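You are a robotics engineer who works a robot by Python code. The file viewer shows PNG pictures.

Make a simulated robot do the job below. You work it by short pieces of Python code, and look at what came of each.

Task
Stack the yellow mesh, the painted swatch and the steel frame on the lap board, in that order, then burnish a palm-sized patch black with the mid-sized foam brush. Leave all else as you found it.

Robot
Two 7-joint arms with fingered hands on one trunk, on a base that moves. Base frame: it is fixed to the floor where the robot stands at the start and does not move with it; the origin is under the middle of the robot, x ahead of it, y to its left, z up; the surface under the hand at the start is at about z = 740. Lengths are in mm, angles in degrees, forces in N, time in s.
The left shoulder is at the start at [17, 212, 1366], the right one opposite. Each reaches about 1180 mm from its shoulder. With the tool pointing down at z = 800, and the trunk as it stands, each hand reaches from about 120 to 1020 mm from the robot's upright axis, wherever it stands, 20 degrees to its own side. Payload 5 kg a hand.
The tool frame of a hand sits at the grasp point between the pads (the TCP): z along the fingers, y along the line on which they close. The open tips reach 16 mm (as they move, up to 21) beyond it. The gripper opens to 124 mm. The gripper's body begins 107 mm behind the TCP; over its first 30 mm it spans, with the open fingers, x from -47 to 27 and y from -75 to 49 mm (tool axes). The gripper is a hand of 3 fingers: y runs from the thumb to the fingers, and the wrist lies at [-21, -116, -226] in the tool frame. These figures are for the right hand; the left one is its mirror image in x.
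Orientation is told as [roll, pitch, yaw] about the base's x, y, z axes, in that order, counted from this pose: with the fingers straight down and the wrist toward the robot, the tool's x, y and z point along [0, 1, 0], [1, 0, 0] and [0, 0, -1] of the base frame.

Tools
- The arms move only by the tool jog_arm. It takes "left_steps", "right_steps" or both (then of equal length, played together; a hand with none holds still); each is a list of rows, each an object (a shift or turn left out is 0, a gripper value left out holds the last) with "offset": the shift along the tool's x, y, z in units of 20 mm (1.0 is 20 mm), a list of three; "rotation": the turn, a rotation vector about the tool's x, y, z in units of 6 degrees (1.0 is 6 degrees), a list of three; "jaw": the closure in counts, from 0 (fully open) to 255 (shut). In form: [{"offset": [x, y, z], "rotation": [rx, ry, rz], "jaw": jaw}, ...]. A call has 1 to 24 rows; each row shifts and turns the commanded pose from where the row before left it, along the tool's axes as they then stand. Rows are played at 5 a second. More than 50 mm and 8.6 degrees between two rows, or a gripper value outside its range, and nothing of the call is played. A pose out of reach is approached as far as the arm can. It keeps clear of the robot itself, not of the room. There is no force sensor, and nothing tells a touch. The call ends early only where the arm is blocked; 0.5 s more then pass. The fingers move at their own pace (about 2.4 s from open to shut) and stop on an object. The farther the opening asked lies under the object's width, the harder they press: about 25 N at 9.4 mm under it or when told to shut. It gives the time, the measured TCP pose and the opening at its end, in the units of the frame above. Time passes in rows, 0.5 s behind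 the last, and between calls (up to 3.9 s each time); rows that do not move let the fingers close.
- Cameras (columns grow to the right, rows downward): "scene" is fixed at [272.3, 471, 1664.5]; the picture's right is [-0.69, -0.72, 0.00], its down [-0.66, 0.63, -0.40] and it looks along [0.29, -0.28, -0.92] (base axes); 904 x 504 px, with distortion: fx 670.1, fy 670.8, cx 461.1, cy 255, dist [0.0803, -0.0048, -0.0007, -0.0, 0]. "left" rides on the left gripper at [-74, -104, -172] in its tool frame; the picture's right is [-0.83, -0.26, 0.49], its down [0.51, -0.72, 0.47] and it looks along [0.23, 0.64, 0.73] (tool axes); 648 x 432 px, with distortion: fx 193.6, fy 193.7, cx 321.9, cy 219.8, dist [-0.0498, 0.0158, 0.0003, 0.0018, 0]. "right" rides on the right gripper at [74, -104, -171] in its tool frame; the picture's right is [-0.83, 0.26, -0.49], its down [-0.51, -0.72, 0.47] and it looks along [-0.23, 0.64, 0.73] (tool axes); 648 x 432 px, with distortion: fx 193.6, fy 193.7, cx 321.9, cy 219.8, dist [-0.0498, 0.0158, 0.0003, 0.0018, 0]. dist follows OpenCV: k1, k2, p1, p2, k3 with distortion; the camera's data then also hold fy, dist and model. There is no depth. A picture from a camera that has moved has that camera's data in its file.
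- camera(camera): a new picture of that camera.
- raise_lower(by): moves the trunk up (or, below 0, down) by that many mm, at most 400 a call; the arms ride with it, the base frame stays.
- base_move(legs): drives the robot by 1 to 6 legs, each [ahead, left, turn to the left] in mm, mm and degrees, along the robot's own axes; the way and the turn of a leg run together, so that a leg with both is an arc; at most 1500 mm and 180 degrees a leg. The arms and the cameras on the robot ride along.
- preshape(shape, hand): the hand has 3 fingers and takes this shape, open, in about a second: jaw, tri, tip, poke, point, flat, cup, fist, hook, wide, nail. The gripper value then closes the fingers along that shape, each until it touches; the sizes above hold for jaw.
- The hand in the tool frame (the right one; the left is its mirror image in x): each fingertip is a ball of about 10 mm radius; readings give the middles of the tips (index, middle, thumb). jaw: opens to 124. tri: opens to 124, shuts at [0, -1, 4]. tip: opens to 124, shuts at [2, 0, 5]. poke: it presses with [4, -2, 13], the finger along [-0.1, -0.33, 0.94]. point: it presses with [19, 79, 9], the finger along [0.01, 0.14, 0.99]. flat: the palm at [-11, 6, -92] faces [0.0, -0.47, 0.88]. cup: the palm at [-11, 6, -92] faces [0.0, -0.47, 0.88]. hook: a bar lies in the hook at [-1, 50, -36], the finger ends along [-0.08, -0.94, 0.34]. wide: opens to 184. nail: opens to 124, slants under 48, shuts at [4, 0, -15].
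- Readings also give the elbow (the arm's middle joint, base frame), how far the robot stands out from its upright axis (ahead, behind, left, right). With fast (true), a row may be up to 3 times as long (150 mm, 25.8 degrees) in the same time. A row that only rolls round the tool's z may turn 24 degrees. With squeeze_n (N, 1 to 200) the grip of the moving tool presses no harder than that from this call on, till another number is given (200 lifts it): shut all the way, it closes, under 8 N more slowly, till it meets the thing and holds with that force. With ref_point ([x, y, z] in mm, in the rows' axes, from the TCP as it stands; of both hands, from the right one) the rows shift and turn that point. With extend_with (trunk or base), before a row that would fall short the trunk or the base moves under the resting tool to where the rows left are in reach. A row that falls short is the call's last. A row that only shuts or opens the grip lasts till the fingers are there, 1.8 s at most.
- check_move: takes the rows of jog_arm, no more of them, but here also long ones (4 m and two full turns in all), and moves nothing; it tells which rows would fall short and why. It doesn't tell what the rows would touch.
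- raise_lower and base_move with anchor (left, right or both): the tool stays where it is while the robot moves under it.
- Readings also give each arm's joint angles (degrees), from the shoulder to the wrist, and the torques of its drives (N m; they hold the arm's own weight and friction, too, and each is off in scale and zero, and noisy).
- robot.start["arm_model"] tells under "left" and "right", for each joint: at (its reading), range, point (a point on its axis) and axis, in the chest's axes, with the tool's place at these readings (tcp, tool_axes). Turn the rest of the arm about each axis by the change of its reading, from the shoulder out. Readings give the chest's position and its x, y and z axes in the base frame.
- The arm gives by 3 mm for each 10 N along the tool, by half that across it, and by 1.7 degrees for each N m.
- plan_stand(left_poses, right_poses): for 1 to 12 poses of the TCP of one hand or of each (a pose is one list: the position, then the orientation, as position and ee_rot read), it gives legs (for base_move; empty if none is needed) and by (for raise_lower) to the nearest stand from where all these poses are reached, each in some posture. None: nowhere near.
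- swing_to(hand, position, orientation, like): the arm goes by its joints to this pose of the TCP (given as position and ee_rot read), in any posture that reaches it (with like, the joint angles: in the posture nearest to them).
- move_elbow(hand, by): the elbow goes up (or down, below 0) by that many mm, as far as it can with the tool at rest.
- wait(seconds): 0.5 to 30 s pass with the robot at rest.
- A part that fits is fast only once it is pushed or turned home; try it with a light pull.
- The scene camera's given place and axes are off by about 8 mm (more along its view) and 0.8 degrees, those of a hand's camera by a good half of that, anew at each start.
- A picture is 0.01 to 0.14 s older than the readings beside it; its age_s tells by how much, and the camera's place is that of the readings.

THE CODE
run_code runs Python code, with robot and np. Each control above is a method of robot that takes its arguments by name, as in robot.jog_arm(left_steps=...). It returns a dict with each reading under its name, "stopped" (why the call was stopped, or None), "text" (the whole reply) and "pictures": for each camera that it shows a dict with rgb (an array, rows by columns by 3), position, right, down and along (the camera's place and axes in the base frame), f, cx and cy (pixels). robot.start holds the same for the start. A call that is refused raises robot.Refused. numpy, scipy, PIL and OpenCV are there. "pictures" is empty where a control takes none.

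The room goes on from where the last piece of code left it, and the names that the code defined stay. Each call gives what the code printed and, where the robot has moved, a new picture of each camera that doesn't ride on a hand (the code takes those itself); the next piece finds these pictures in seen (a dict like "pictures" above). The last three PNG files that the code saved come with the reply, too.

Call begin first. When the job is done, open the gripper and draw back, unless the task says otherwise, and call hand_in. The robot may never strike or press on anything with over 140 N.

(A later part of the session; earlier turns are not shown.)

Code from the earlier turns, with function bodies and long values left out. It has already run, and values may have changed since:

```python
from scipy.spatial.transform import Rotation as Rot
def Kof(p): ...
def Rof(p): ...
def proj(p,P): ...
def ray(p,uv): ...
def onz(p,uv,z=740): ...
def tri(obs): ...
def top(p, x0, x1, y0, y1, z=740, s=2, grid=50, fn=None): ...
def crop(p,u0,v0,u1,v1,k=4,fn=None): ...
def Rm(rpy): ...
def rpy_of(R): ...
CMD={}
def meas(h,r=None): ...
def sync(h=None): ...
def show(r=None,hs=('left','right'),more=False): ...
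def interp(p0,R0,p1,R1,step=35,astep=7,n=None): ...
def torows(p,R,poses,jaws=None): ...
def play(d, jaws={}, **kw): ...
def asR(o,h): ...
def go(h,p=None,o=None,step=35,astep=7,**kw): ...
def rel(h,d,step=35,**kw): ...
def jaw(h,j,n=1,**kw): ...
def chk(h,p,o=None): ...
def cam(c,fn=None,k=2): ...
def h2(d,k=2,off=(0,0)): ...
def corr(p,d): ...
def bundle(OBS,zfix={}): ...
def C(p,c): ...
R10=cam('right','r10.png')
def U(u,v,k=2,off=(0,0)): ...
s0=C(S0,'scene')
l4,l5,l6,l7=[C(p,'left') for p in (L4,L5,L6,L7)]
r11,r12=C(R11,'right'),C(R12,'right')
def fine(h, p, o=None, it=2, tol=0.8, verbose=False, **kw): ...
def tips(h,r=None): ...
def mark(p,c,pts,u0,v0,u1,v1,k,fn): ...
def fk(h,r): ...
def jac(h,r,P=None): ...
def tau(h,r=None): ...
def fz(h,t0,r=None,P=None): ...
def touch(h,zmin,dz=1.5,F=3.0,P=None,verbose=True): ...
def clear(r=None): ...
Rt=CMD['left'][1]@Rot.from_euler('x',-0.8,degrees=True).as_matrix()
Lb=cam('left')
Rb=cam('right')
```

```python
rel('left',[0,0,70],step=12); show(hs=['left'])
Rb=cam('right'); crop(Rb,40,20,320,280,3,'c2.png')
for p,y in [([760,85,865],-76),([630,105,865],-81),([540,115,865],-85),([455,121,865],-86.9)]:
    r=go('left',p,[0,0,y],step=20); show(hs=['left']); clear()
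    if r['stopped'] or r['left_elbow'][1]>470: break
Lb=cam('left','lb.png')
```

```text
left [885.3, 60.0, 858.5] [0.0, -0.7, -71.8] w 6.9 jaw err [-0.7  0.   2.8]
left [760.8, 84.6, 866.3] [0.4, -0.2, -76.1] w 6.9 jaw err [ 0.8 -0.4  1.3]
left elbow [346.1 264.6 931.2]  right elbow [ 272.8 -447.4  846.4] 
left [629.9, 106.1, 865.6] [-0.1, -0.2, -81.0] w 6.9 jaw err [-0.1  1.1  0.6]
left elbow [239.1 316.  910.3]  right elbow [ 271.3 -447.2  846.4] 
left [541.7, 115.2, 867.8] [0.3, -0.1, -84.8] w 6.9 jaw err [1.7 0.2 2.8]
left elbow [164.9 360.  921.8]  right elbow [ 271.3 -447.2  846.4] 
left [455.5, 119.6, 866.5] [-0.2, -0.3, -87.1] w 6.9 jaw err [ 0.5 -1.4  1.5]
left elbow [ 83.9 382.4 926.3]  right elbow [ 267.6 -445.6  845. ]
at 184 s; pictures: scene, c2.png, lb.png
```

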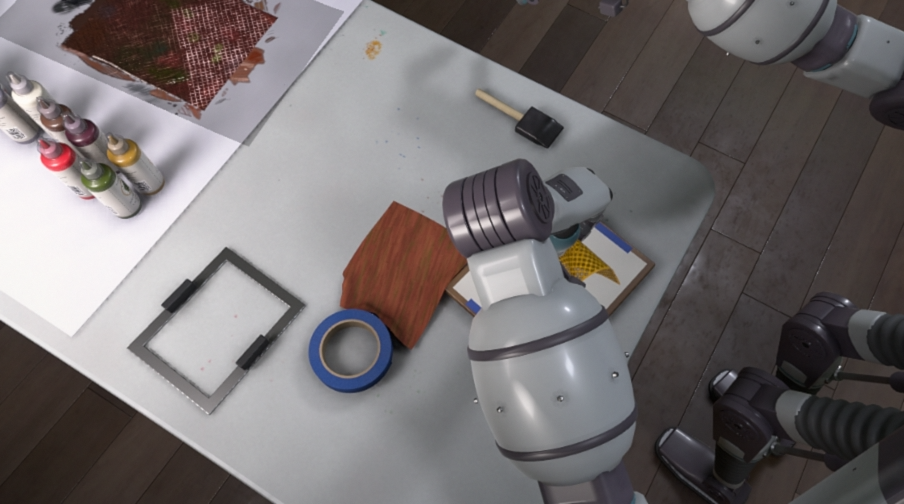

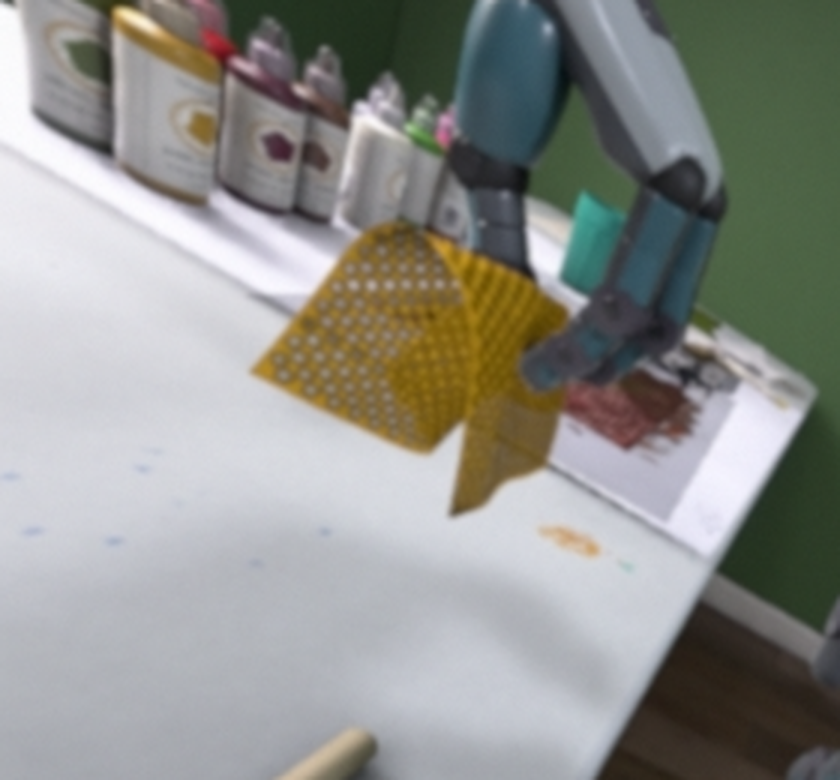

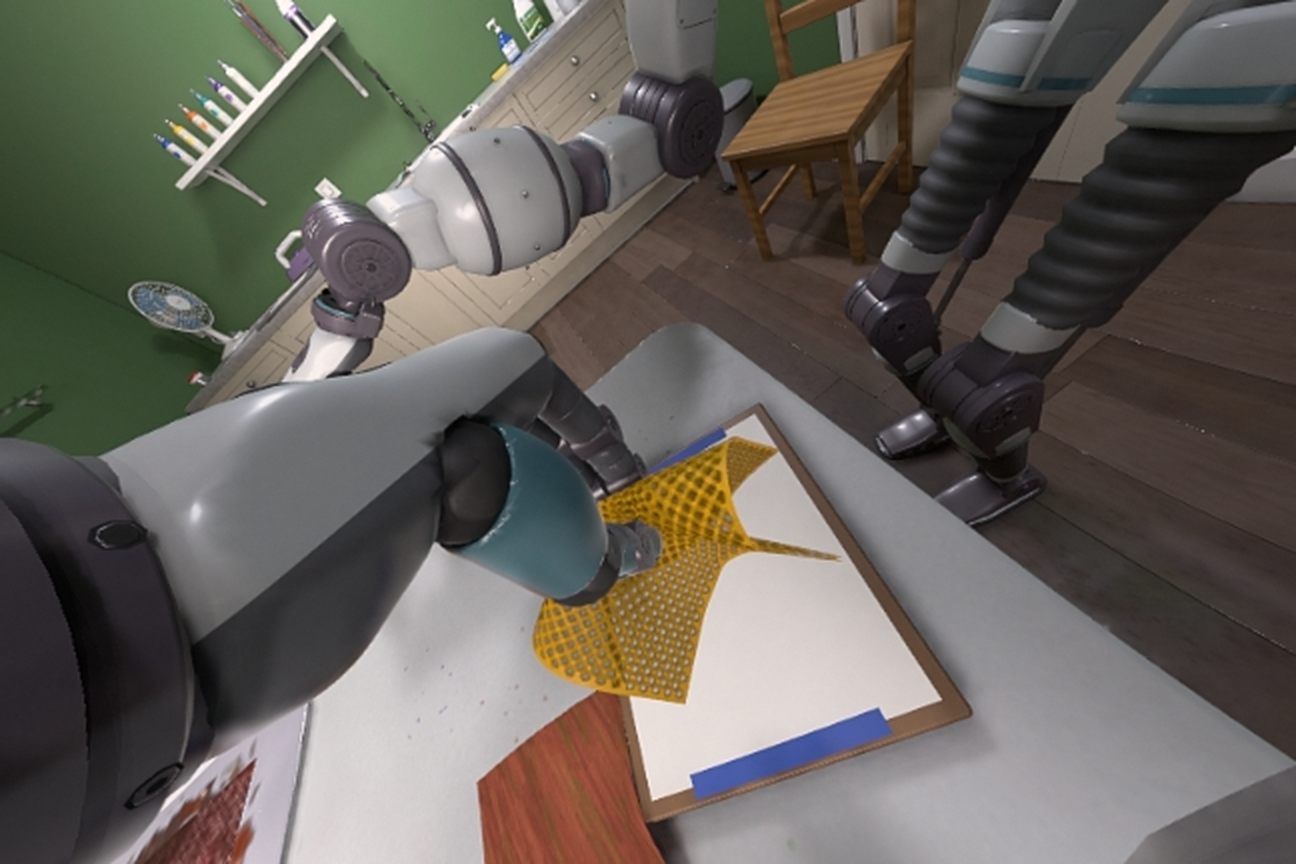

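```python
go('right',[700,-160,900],[0,-20,30],step=30)
go('right',[540,-110,860],[0,-25,45],step=30); clear()
Rb=cam('right','rb.png')
go('left',[455,121,830],step=8)
Rc=cam('right'); crop(Rc,0,0,330,300,3,'c2.png')
Lb=cam('left'); crop(Lb,220,130,520,432,3,'c1.png');
```

```text
left elbow [ 83.  380.2 929.8]  right elbow [ 140.1 -575.3  850.4]
at 189 s; pictures: scene, rb.png, c2.png, c1.png
```

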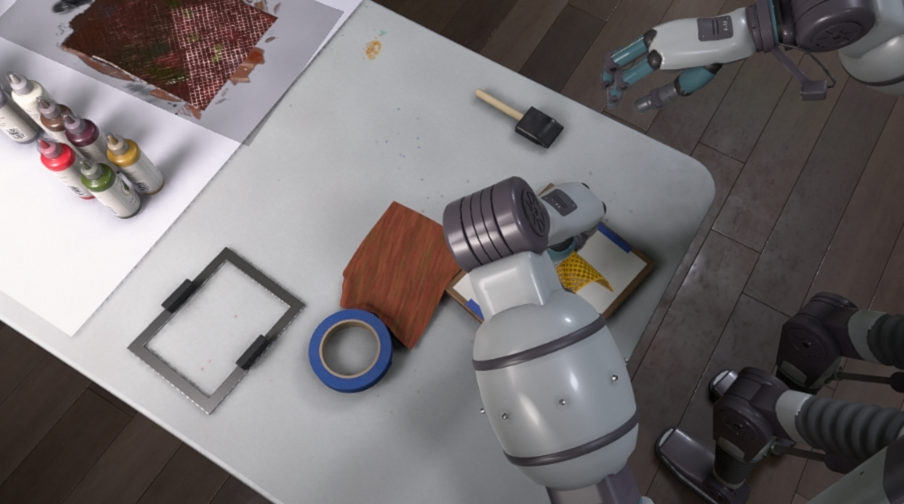

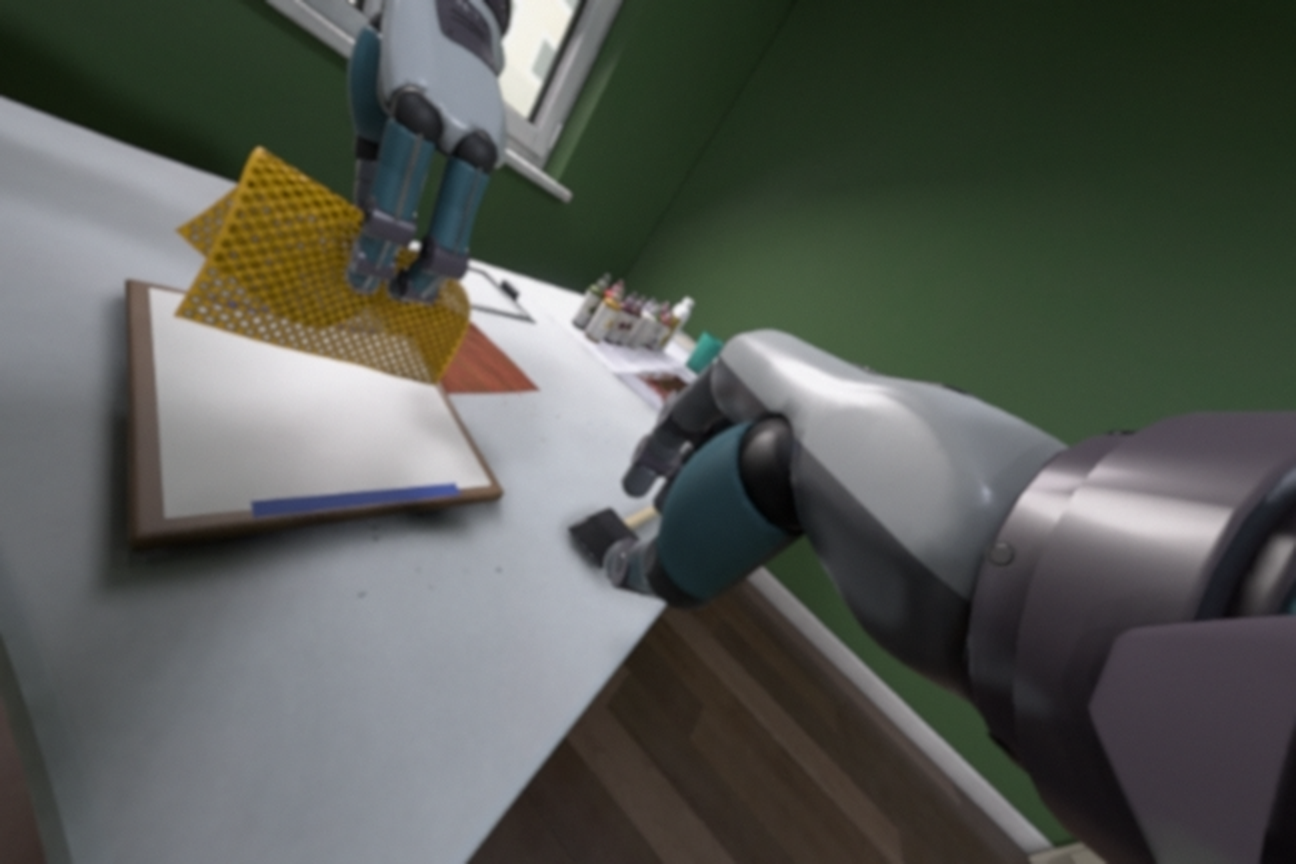

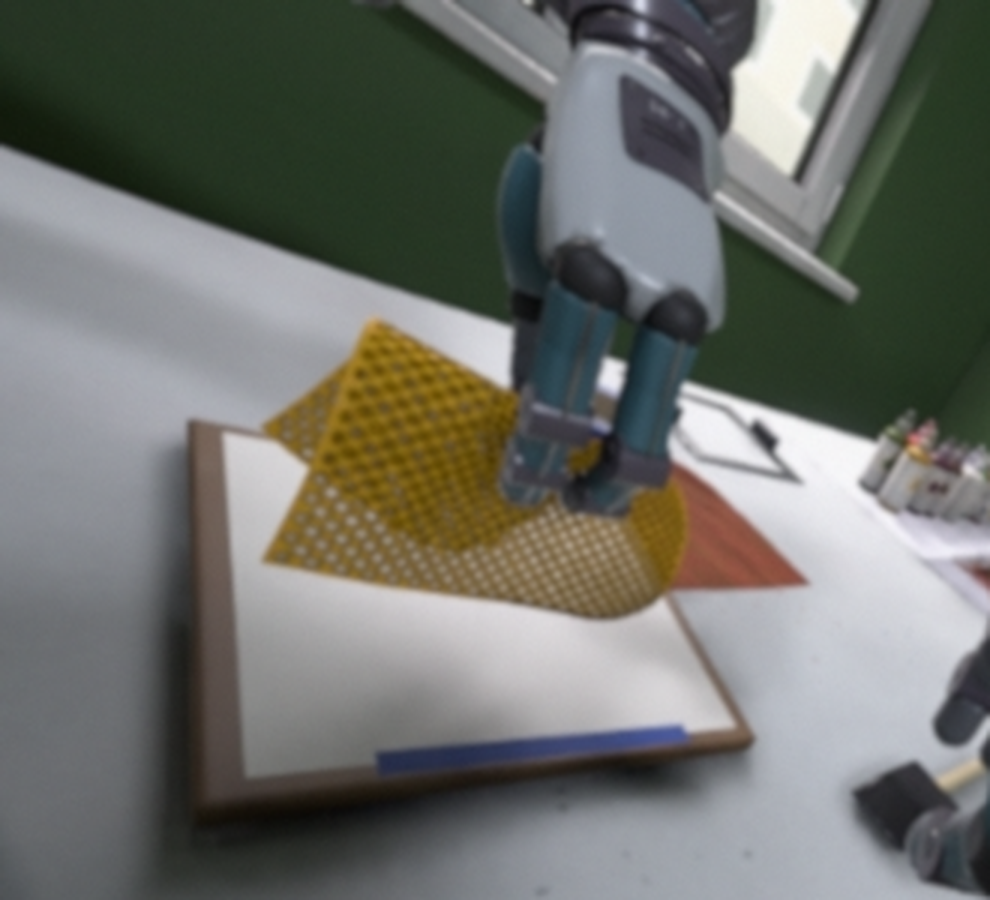

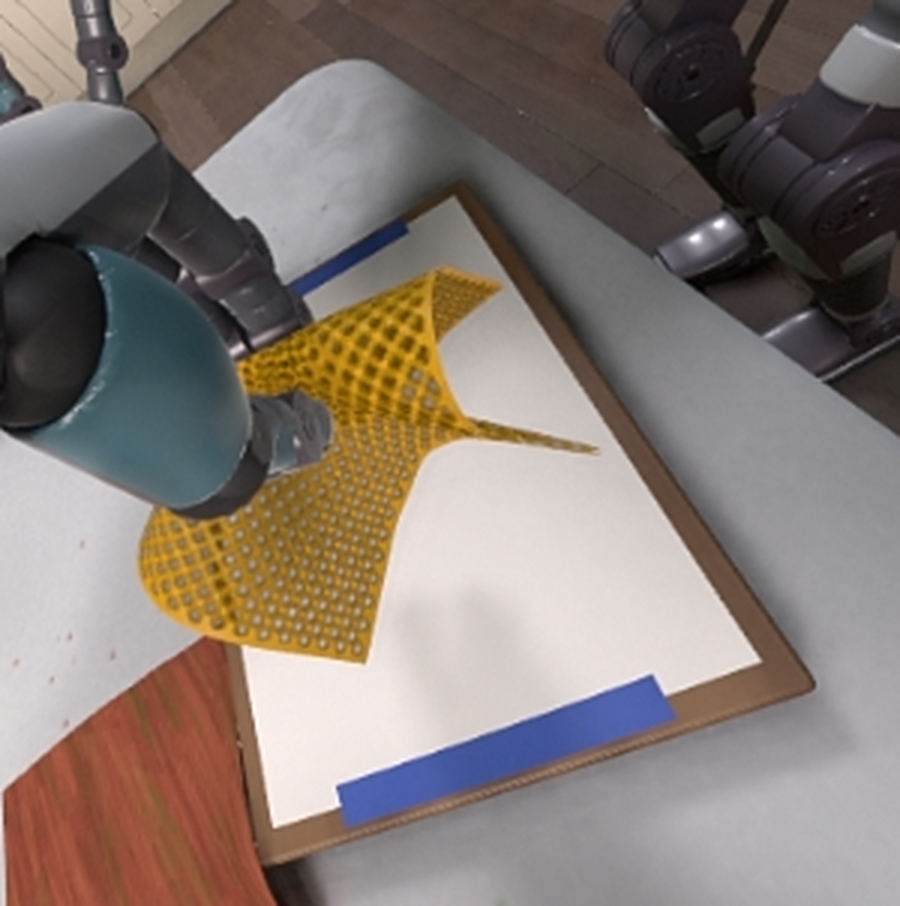

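```python
go('left',[455,121,860],step=8)
Rc=cam('right'); crop(Rc,0,0,330,300,3,'c2.png')
go('right',[680,-60,880],[0,-25,80],step=30)
go('right',[720,90,850],[0,-30,105],step=25); clear(); show(more=True)
Rd=cam('right','rd.png')
```

```text
left elbow [ 81.  379.6 921.6]  right elbow [ 448.1 -379.6  974.5] 
left [455.8, 121.2, 861.5] [-0.2, -0.1, -86.9] w 6.9 jaw err [0.8 0.2 1.5]
   q [17.6, 42.3, 5.0, 127.6, 80.8, -94.9, -54.7] tau [9.09, 19.99, 8.38, 8.88, 1.09, 0.55, 0.02] elb [81.0, 379.6, 921.6] tips [[-8.3, 12.0, 3.8], [16.1, 11.1, 4.1], [-0.8, -9.1, 2.3]]
right [723.6, 90.1, 853.5] [-0.2, -30.3, 105.3] w 25.8 jaw err [3.6 0.1 3.5]
   q [70.8, 4.4, -49.1, 64.4, 99.4, -69.6, -74.0] tau [50.11, -11.54, 8.68, 11.09, 2.67, 0.21, -0.26] elb [448.1, -379.6, 974.5] tips [[8.9, 23.4, 5.4], [-15.1, 23.8, 5.1], [-0.2, -25.5, 4.3]]
at 194 s; pictures: scene, c2.png, rd.png
```

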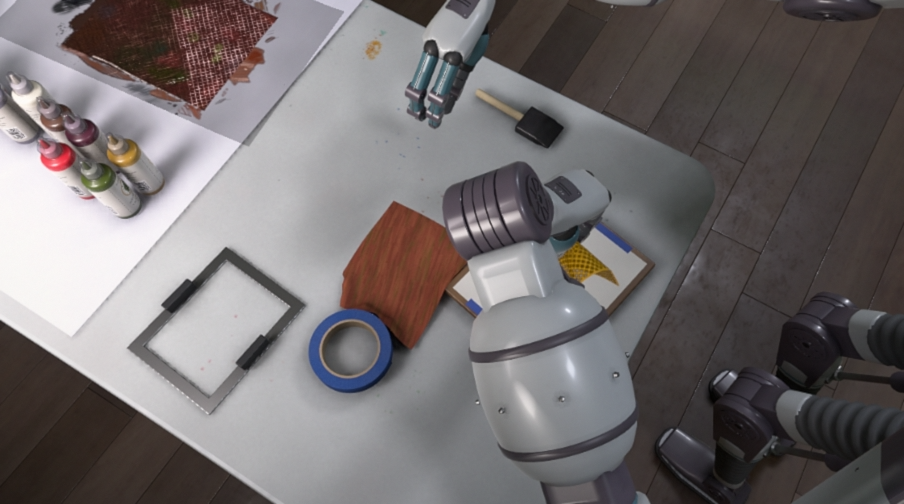

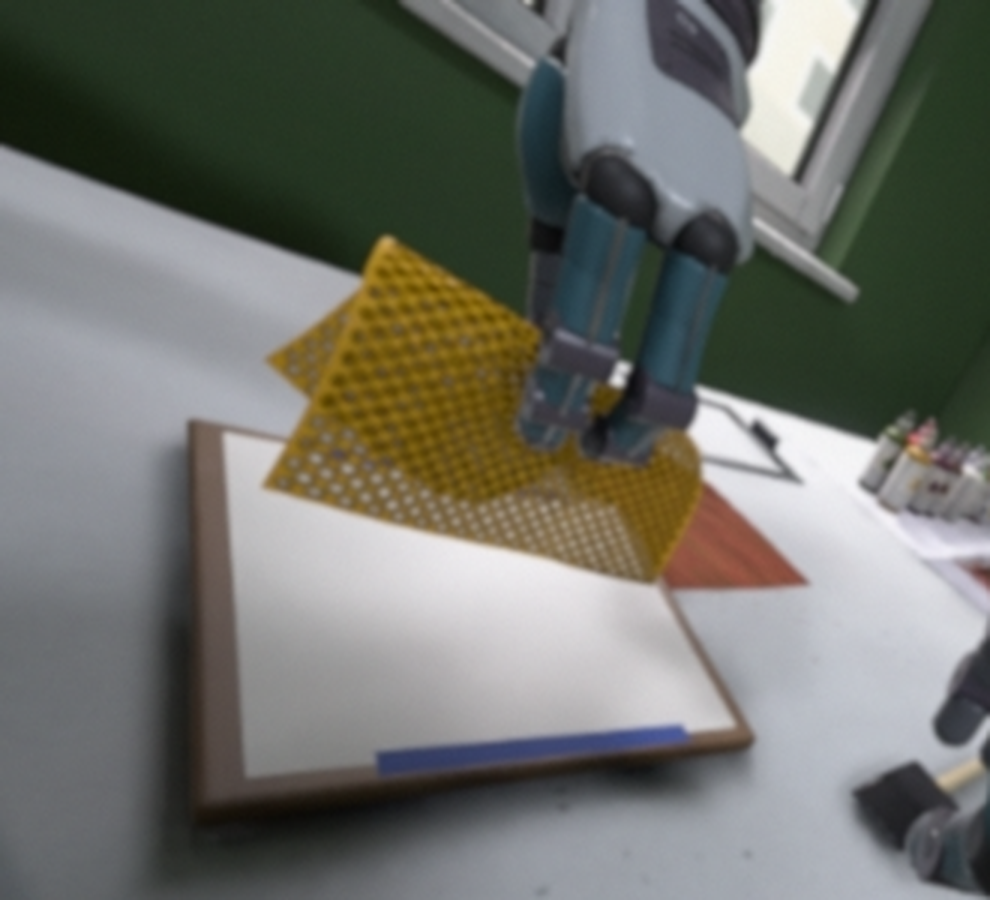

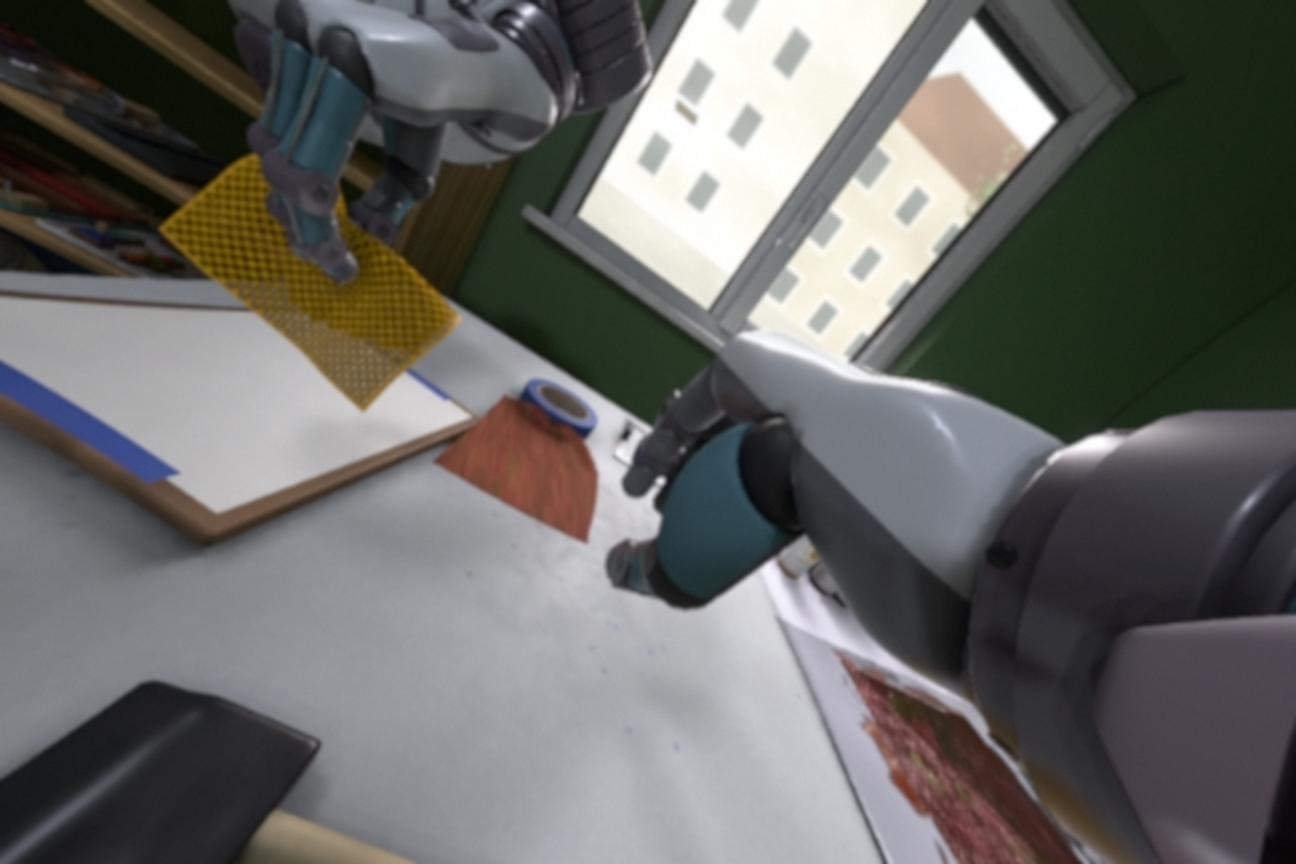

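```python
Lb=cam('left','lb.png'); lb=C(Lb,'left'); rc=C(Rc,'right'); rd=C(Rd,'right')
print('FR',*tri([(rc,U(657,584,3)),(rd,U(364,410))]))
print('NR',*tri([(rc,U(262,487,3)),(rd,U(160,230))]))
print('pFR',*tri([(rc,U(735,728,3)),(rd,U(216,515)),(s0,U(1105,378)),(C(R10,'right'),U(502,524)),(r11,U(210,536))]))
print('pNR',*tri([(rc,U(246,778,3)),(s0,U(1294,529)),(C(R10,'right'),U(231,783))]))
print('pNL',*tri([(rc,U(222,432,3)),(s0,U(1097,745)),(lb,U(942,699))]))
print('pFL',*tri([(rd,U(472,417)),(s0,U(905,575)),(lb,U(651,800)),(l7,U(1131,672))]))
```

```text
FR [527.82 110.74 780.07] [array([-0.,  0.]), array([ 0., -0.])]
NR [373.15  88.06 813.26] [array([0. , 0.7]), array([ 0.5, -0.4])]
pFR [552.31  16.38 754.8 ] [array([ 0.4, -0.2]), array([ 0.3, -1.1]), array([-0.6,  0.5]), array([-0.1,  0.6]), array([0.7, 0.7])]
pNR [372.91   7.13 753.6 ] [array([-0.9,  0.5]), array([ 0.1, -0.4]), array([-0.4, -0.7])]
pNL [360.89 225.87 754.91] [array([-0.2,  0.1]), array([1.2, 0.1]), array([-0.7,  1.7])]
pFL [540.6  235.44 753.38] [array([-0. ,  0.4]), array([0.8, 0.5]), array([-1.2,  1.1]), array([0.8, 0.7])]
at 194 s; pictures: lb.png
```

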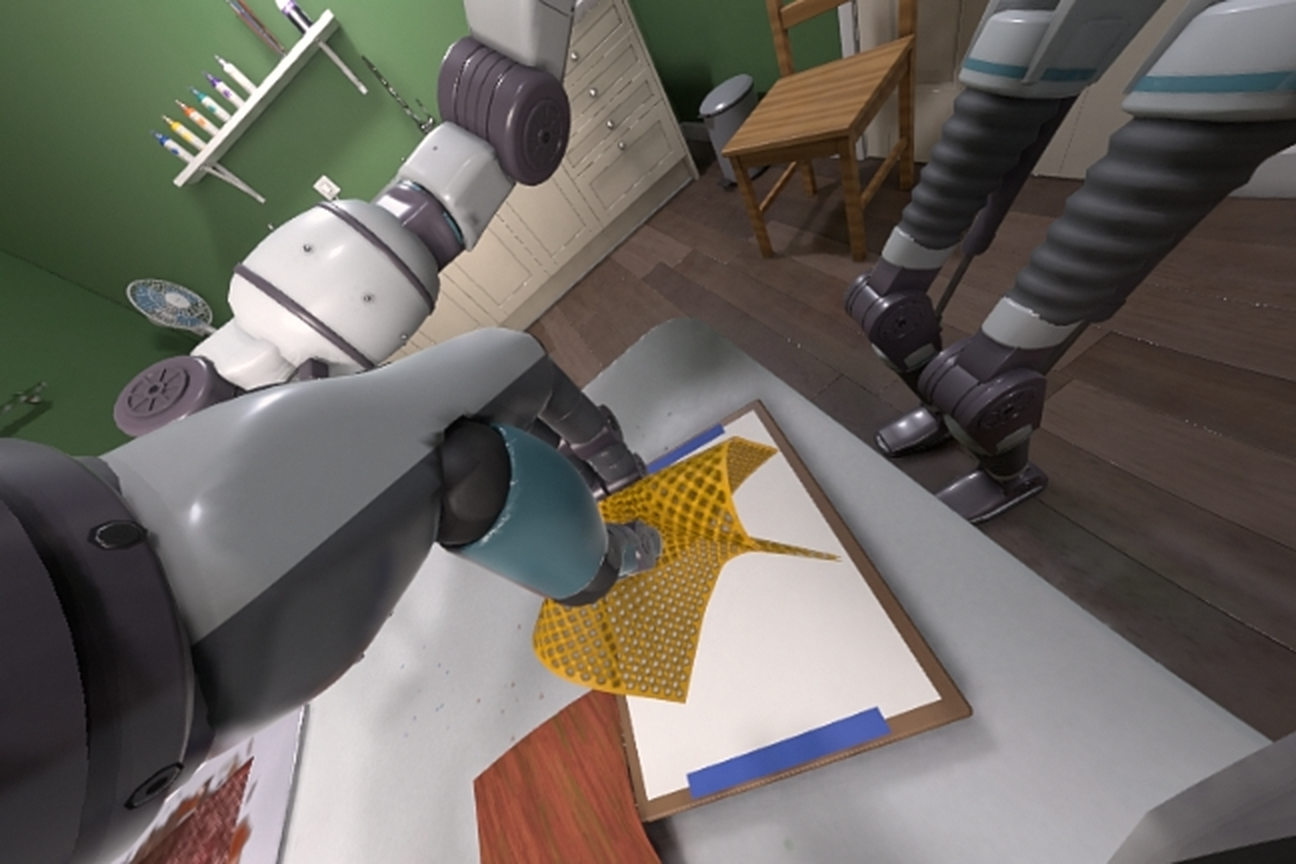

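```python
print('NL',*tri([(rc,U(267,358,3)),(lb,U(840,558))]))
print('FL?',*tri([(rd,U(460,318)),(lb,U(686,702))]))
print('NR',*tri([(rc,U(262,487,3)),(rd,U(160,230)),(lb,U(777,449))]))
print('mid left?',*tri([(rc,U(480,500,3)),(lb,U(722,563))]))
print('ridge near',*tri([(rc,U(386,238,3)),(lb,U(730,438))]))
```

```text
NL [371.75 161.82 828.26] [array([-1.4, -0.4]), array([-1. ,  0.4])]
FL? [479.94 207.99 833.08] [array([-11. ,  -2.2]), array([-11.9,  17.3])]
NR [372.73  86.48 814.26] [array([-0.6,  0.6]), array([-1.6, -1.8]), array([-0.5,  1.6])]
mid left? [436.89 130.89 800.46] [array([-3.6, -0.1]), array([-3.3,  0.8])]
ridge near [391.43 122.02 901.72] [array([-6.9, -2.5]), array([-5.7,  2.2])]
at 194 s; pictures: none, as the robot has not moved
```

```python
Rlev=Rot.from_euler('y',-8,degrees=True).as_matrix()@Rm([0,0,-86.9])
go('left',[452,121,842],Rlev,step=6,astep=3); clear()
for j in (222,):
    jaw('left',j); show(hs=['left'],more=True)
Lb=cam('left'); crop(Lb,220,130,520,432,3,'c1.png'); Rd=cam('right'); crop(Rd,0,30,300,300,3,'c2.png');
```

```text
left elbow [ 37.2 367.5 918.8]  right elbow [ 445.3 -379.   970.2] 
left [452.1, 121.3, 844.2] [8.2, -0.3, -86.9] w 14.4 jaw err [0.1 0.3 2.2]
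   q [10.9, 40.5, 8.4, 130.8, 75.8, -88.6, -61.8] tau [7.29, 20.08, 7.46, 9.6, 0.83, 0.53, 0.03] elb [37.2, 367.5, 918.8] tips [[-9.1, 17.6, 4.5], [15.9, 18.0, 4.5], [0.4, -18.7, 3.6]]
at 197 s; pictures: scene, c1.png, c2.png
```

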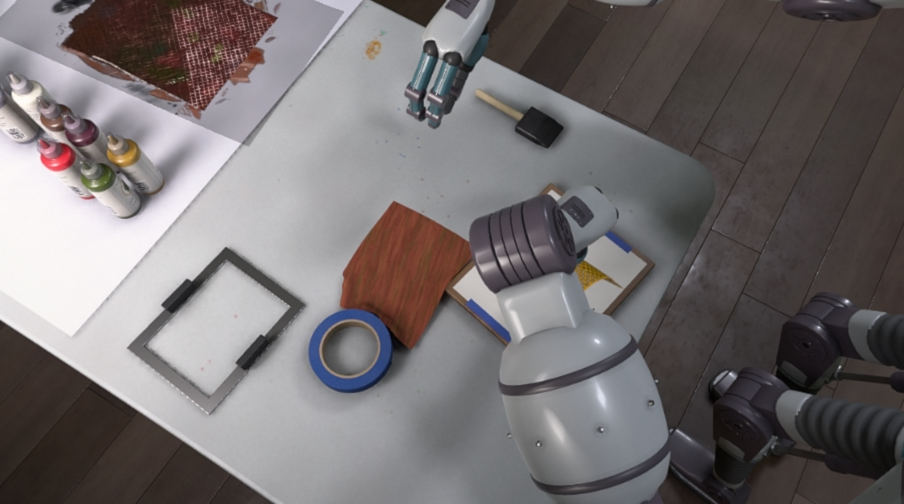

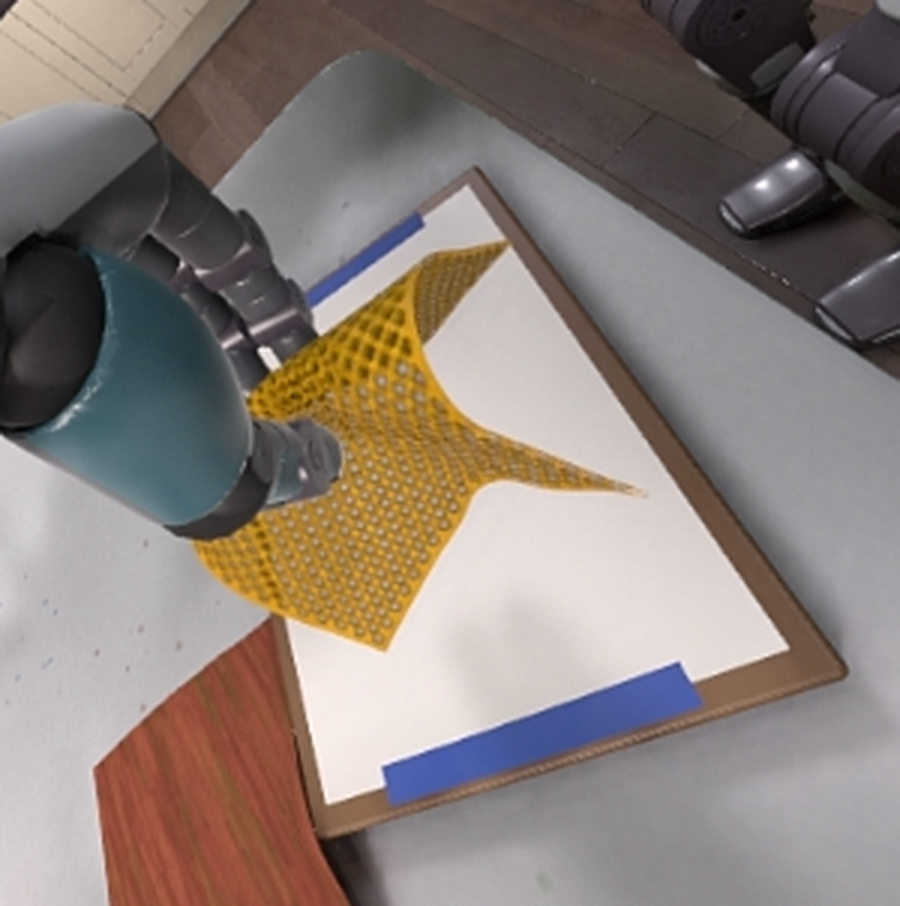

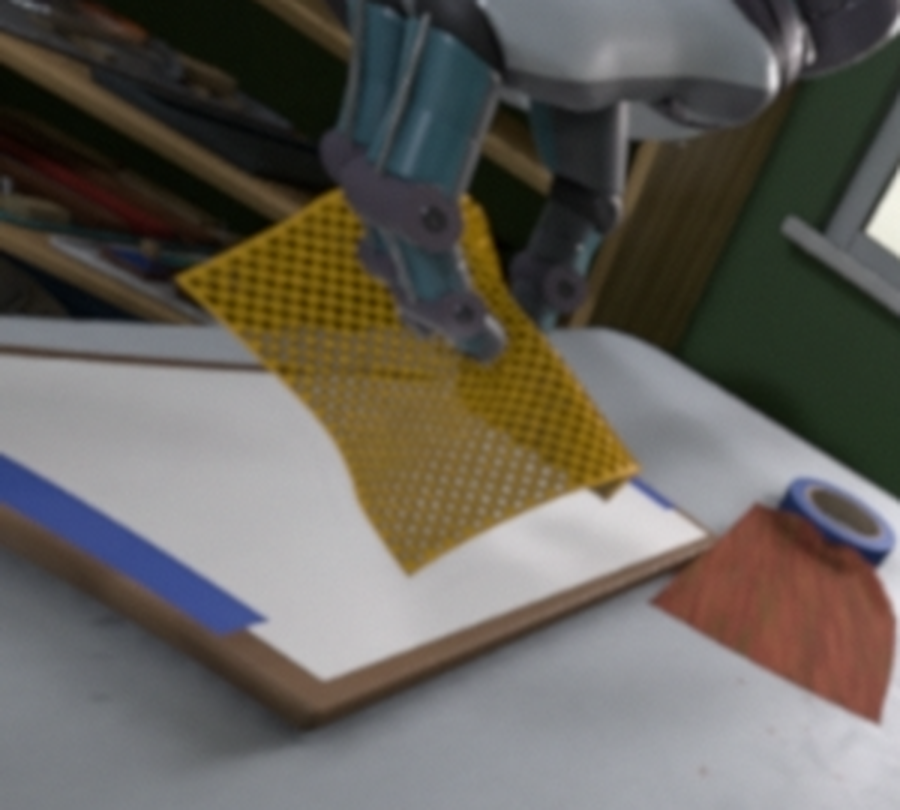

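```python
go('left',[454,121,822],step=5)
jaw('left',205); show(hs=['left'])
go('left',[455,121,800],Rm([0,0,-86.9]),step=5,astep=2); show(hs=['left'])
Lb=cam('left'); crop(Lb,220,130,520,432,3,'c1.png'); Rd=cam('right'); crop(Rd,0,30,300,300,3,'c2.png');
```

```text
left [452.6, 121.7, 824.3] [8.2, -0.3, -86.9] w 21.7 jaw err [-1.4  0.7  2.3]
left [455.2, 119.9, 803.1] [-0.1, 0.0, -87.0] w 21.7 jaw err [ 0.2 -1.1  3.1]
at 200 s; pictures: scene, c1.png, c2.png
```

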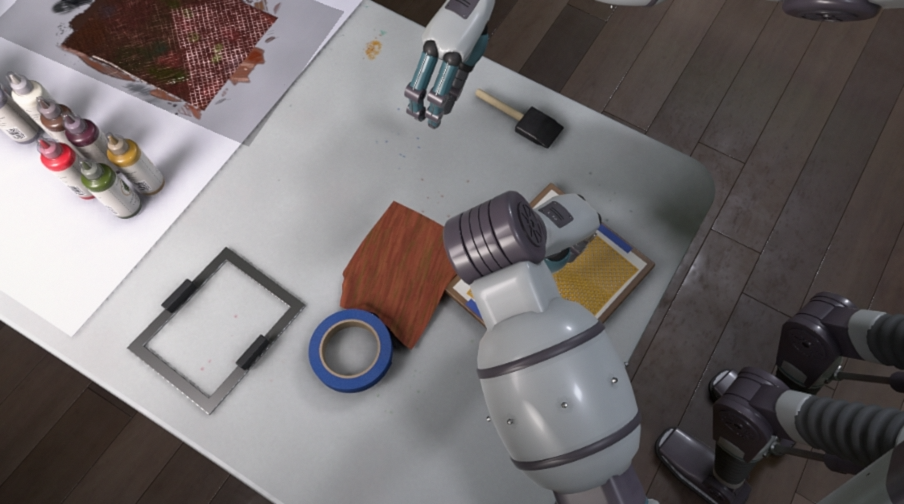

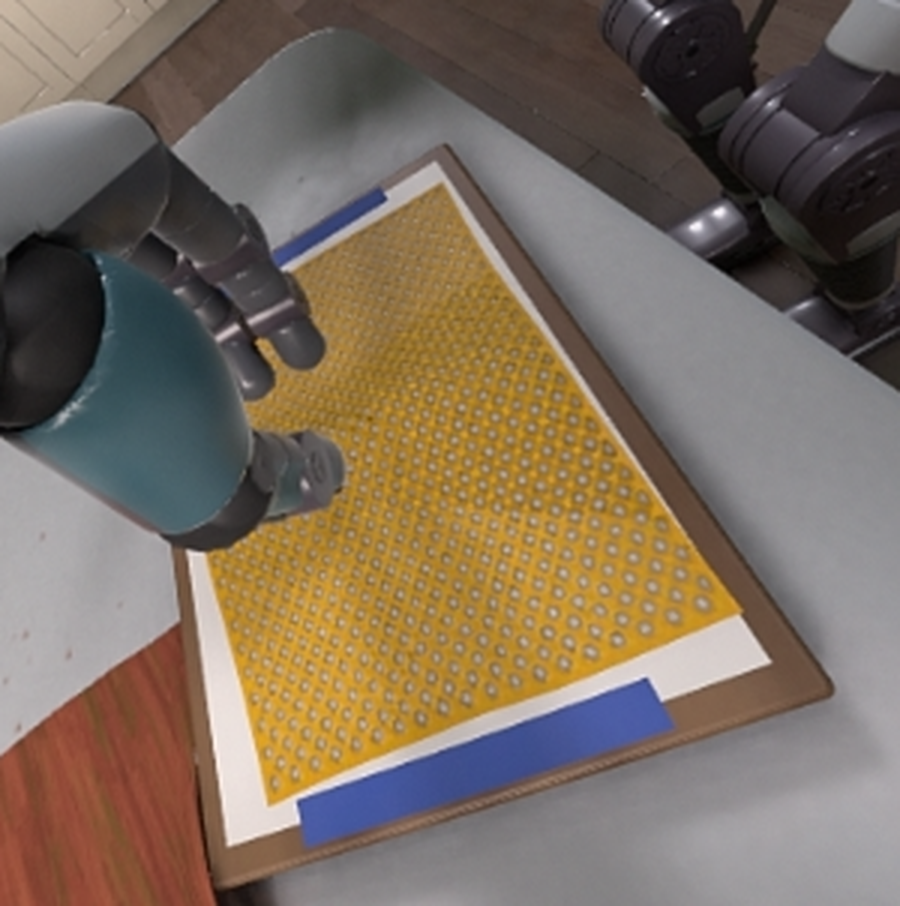

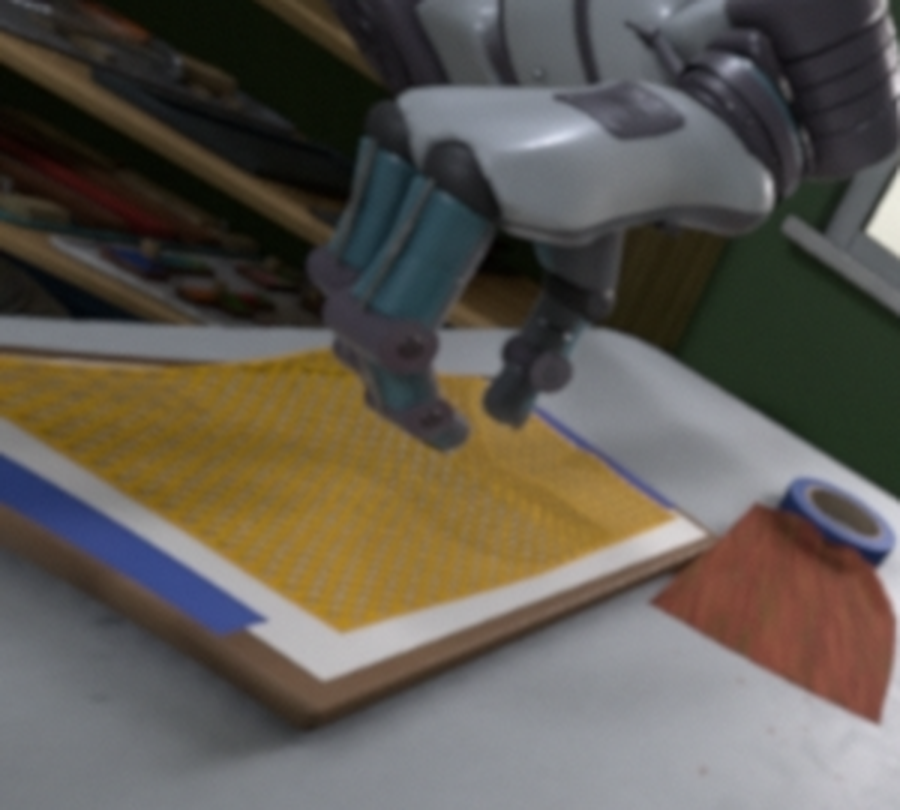

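```python
go('left',[450,121,779],step=4)
print(touch('left',763,F=2.5,dz=1.2))
jaw('left',165); show(hs=['left'],more=True)
rel('left',[6,0,0],step=2); 
rel('left',[0,0,50],step=8); show(hs=['left'])
Lb=cam('left'); top(C(Lb,'left'),330,590,-30,270,z=756,s=3,grid=0,fn='c1.png'); Rd=cam('right'); crop(Rd,0,100,300,300,4,'c2.png');
```

```text
z 775.4 [451.4, 120.0, 778.2] F -0.1
 z 774.2 [450.6, 121.4, 775.9] F -0.3
 z 773.0 [451.1, 120.7, 775.4] F -0.0
 z 771.8 [451.9, 119.8, 773.8] F 0.3
 z 770.6 [450.9, 122.7, 773.7] F 0.4
 z 769.4 [450.2, 119.4, 771.8] F 0.9
 z 768.2 [450.3, 119.4, 771.3] F 1.5
 z 767.0 [450.0, 120.9, 771.5] F 5.3
True
left [451.5, 121.7, 770.9] [-0.1, -0.1, -86.9] w 46.9 jaw err [1.5 0.7 3.9]
   q [12.7, 38.9, 2.1, 121.8, 74.3, -89.5, -63.6] tau [7.14, 19.17, 7.39, 9.51, 0.75, 0.2, 0.03] elb [49.1, 358.5, 906.8] tips [[-8.3, 32.2, 5.0], [14.6, 34.9, 4.6], [0.0, -29.1, 2.3]]
left [456.2, 120.8, 819.5] [-0.1, 0.0, -86.9] w 43.0 jaw err [ 0.2 -0.2  2.5]
at 211 s; pictures: scene, c1.png, c2.png
```

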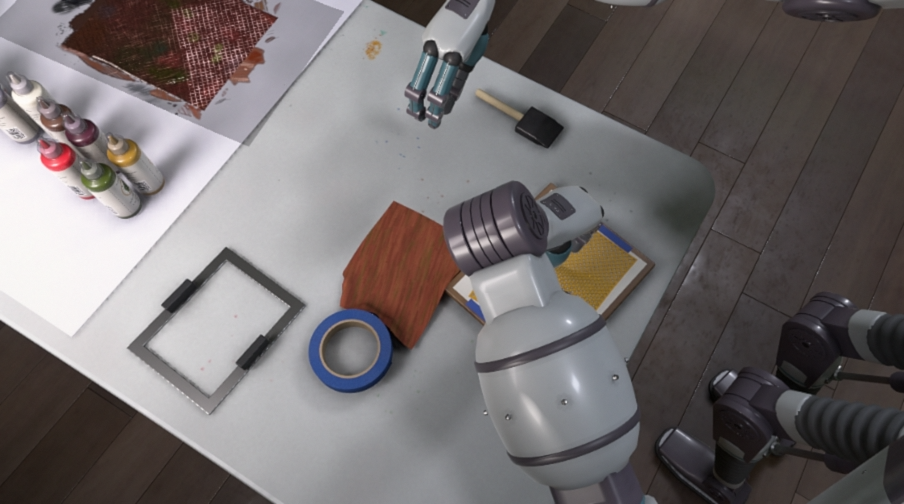

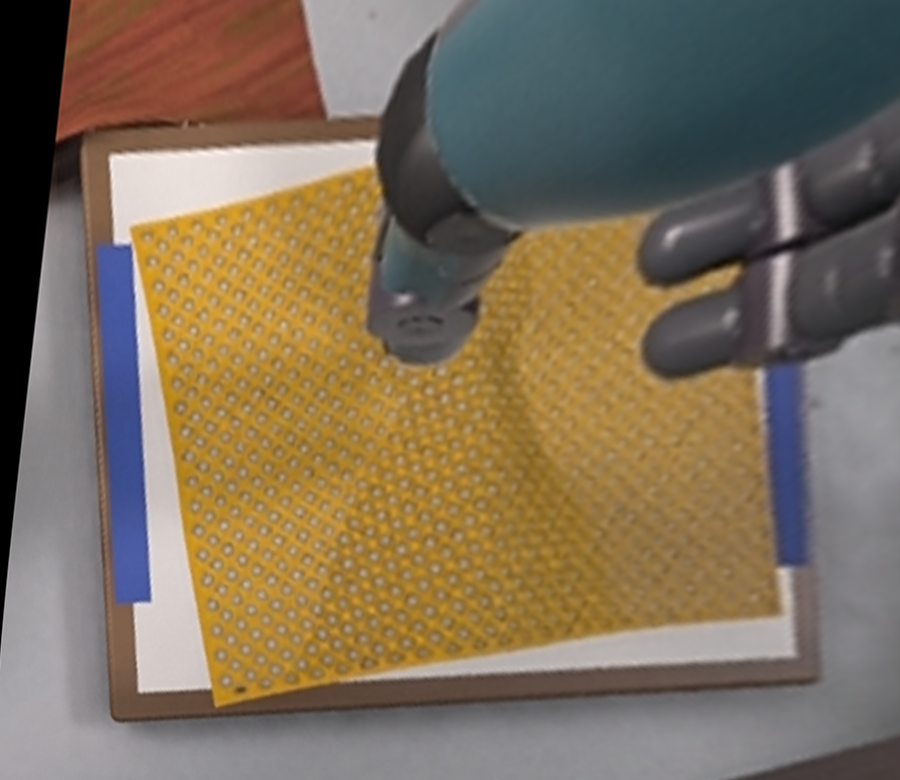

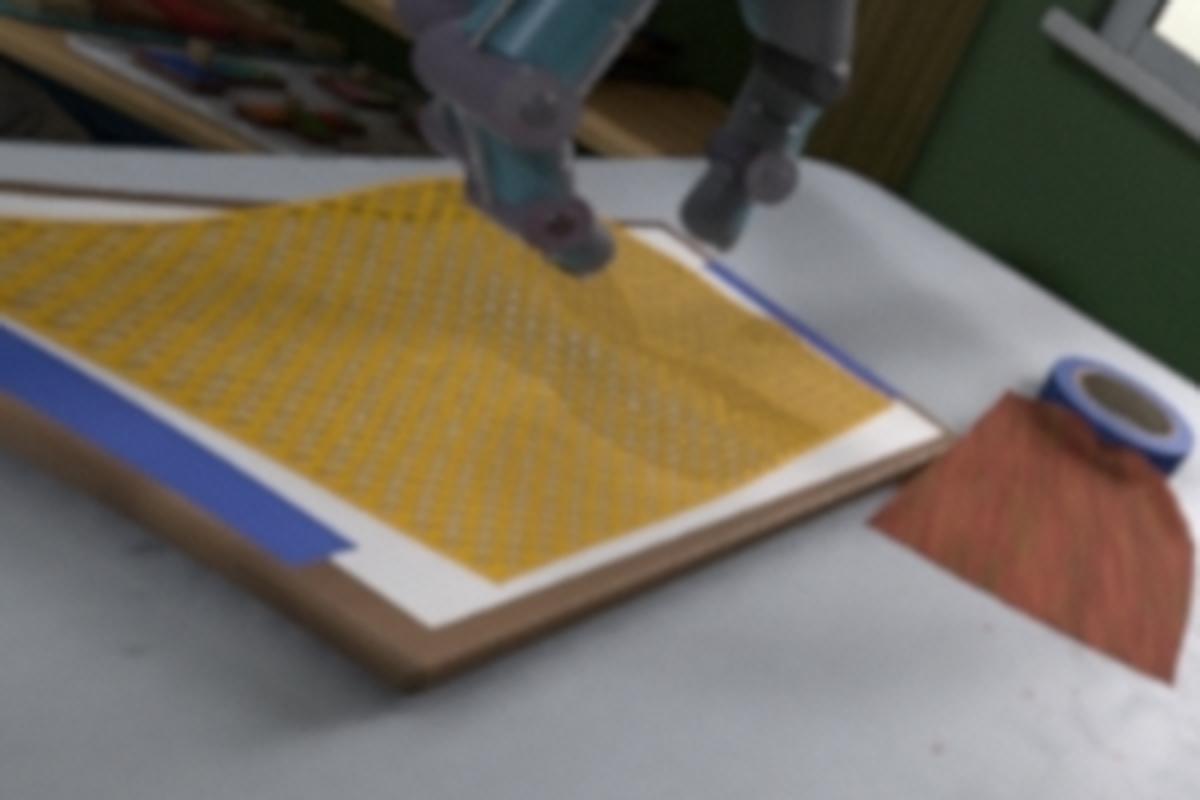

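```python
go('left',[500,220,880],[0,0,-60],step=25); clear()
go('left',[540,330,880],[0,-10,-25],step=25); clear()
Lb=cam('left','lb.png'); Rd=cam('right','rd.png')
S=cam('scene'); top(C(S,'scene'),330,590,-30,270,z=756,s=3,grid=0,fn='c1.png');
```

```text
left elbow [ 54.8 381.9 929.5]  right elbow [ 450.5 -383.   973.9] 
left elbow [ 18.  330.3 894.3]  right elbow [ 449.4 -380.5  969. ]
at 214 s; pictures: scene, lb.png, rd.png, c1.png
```

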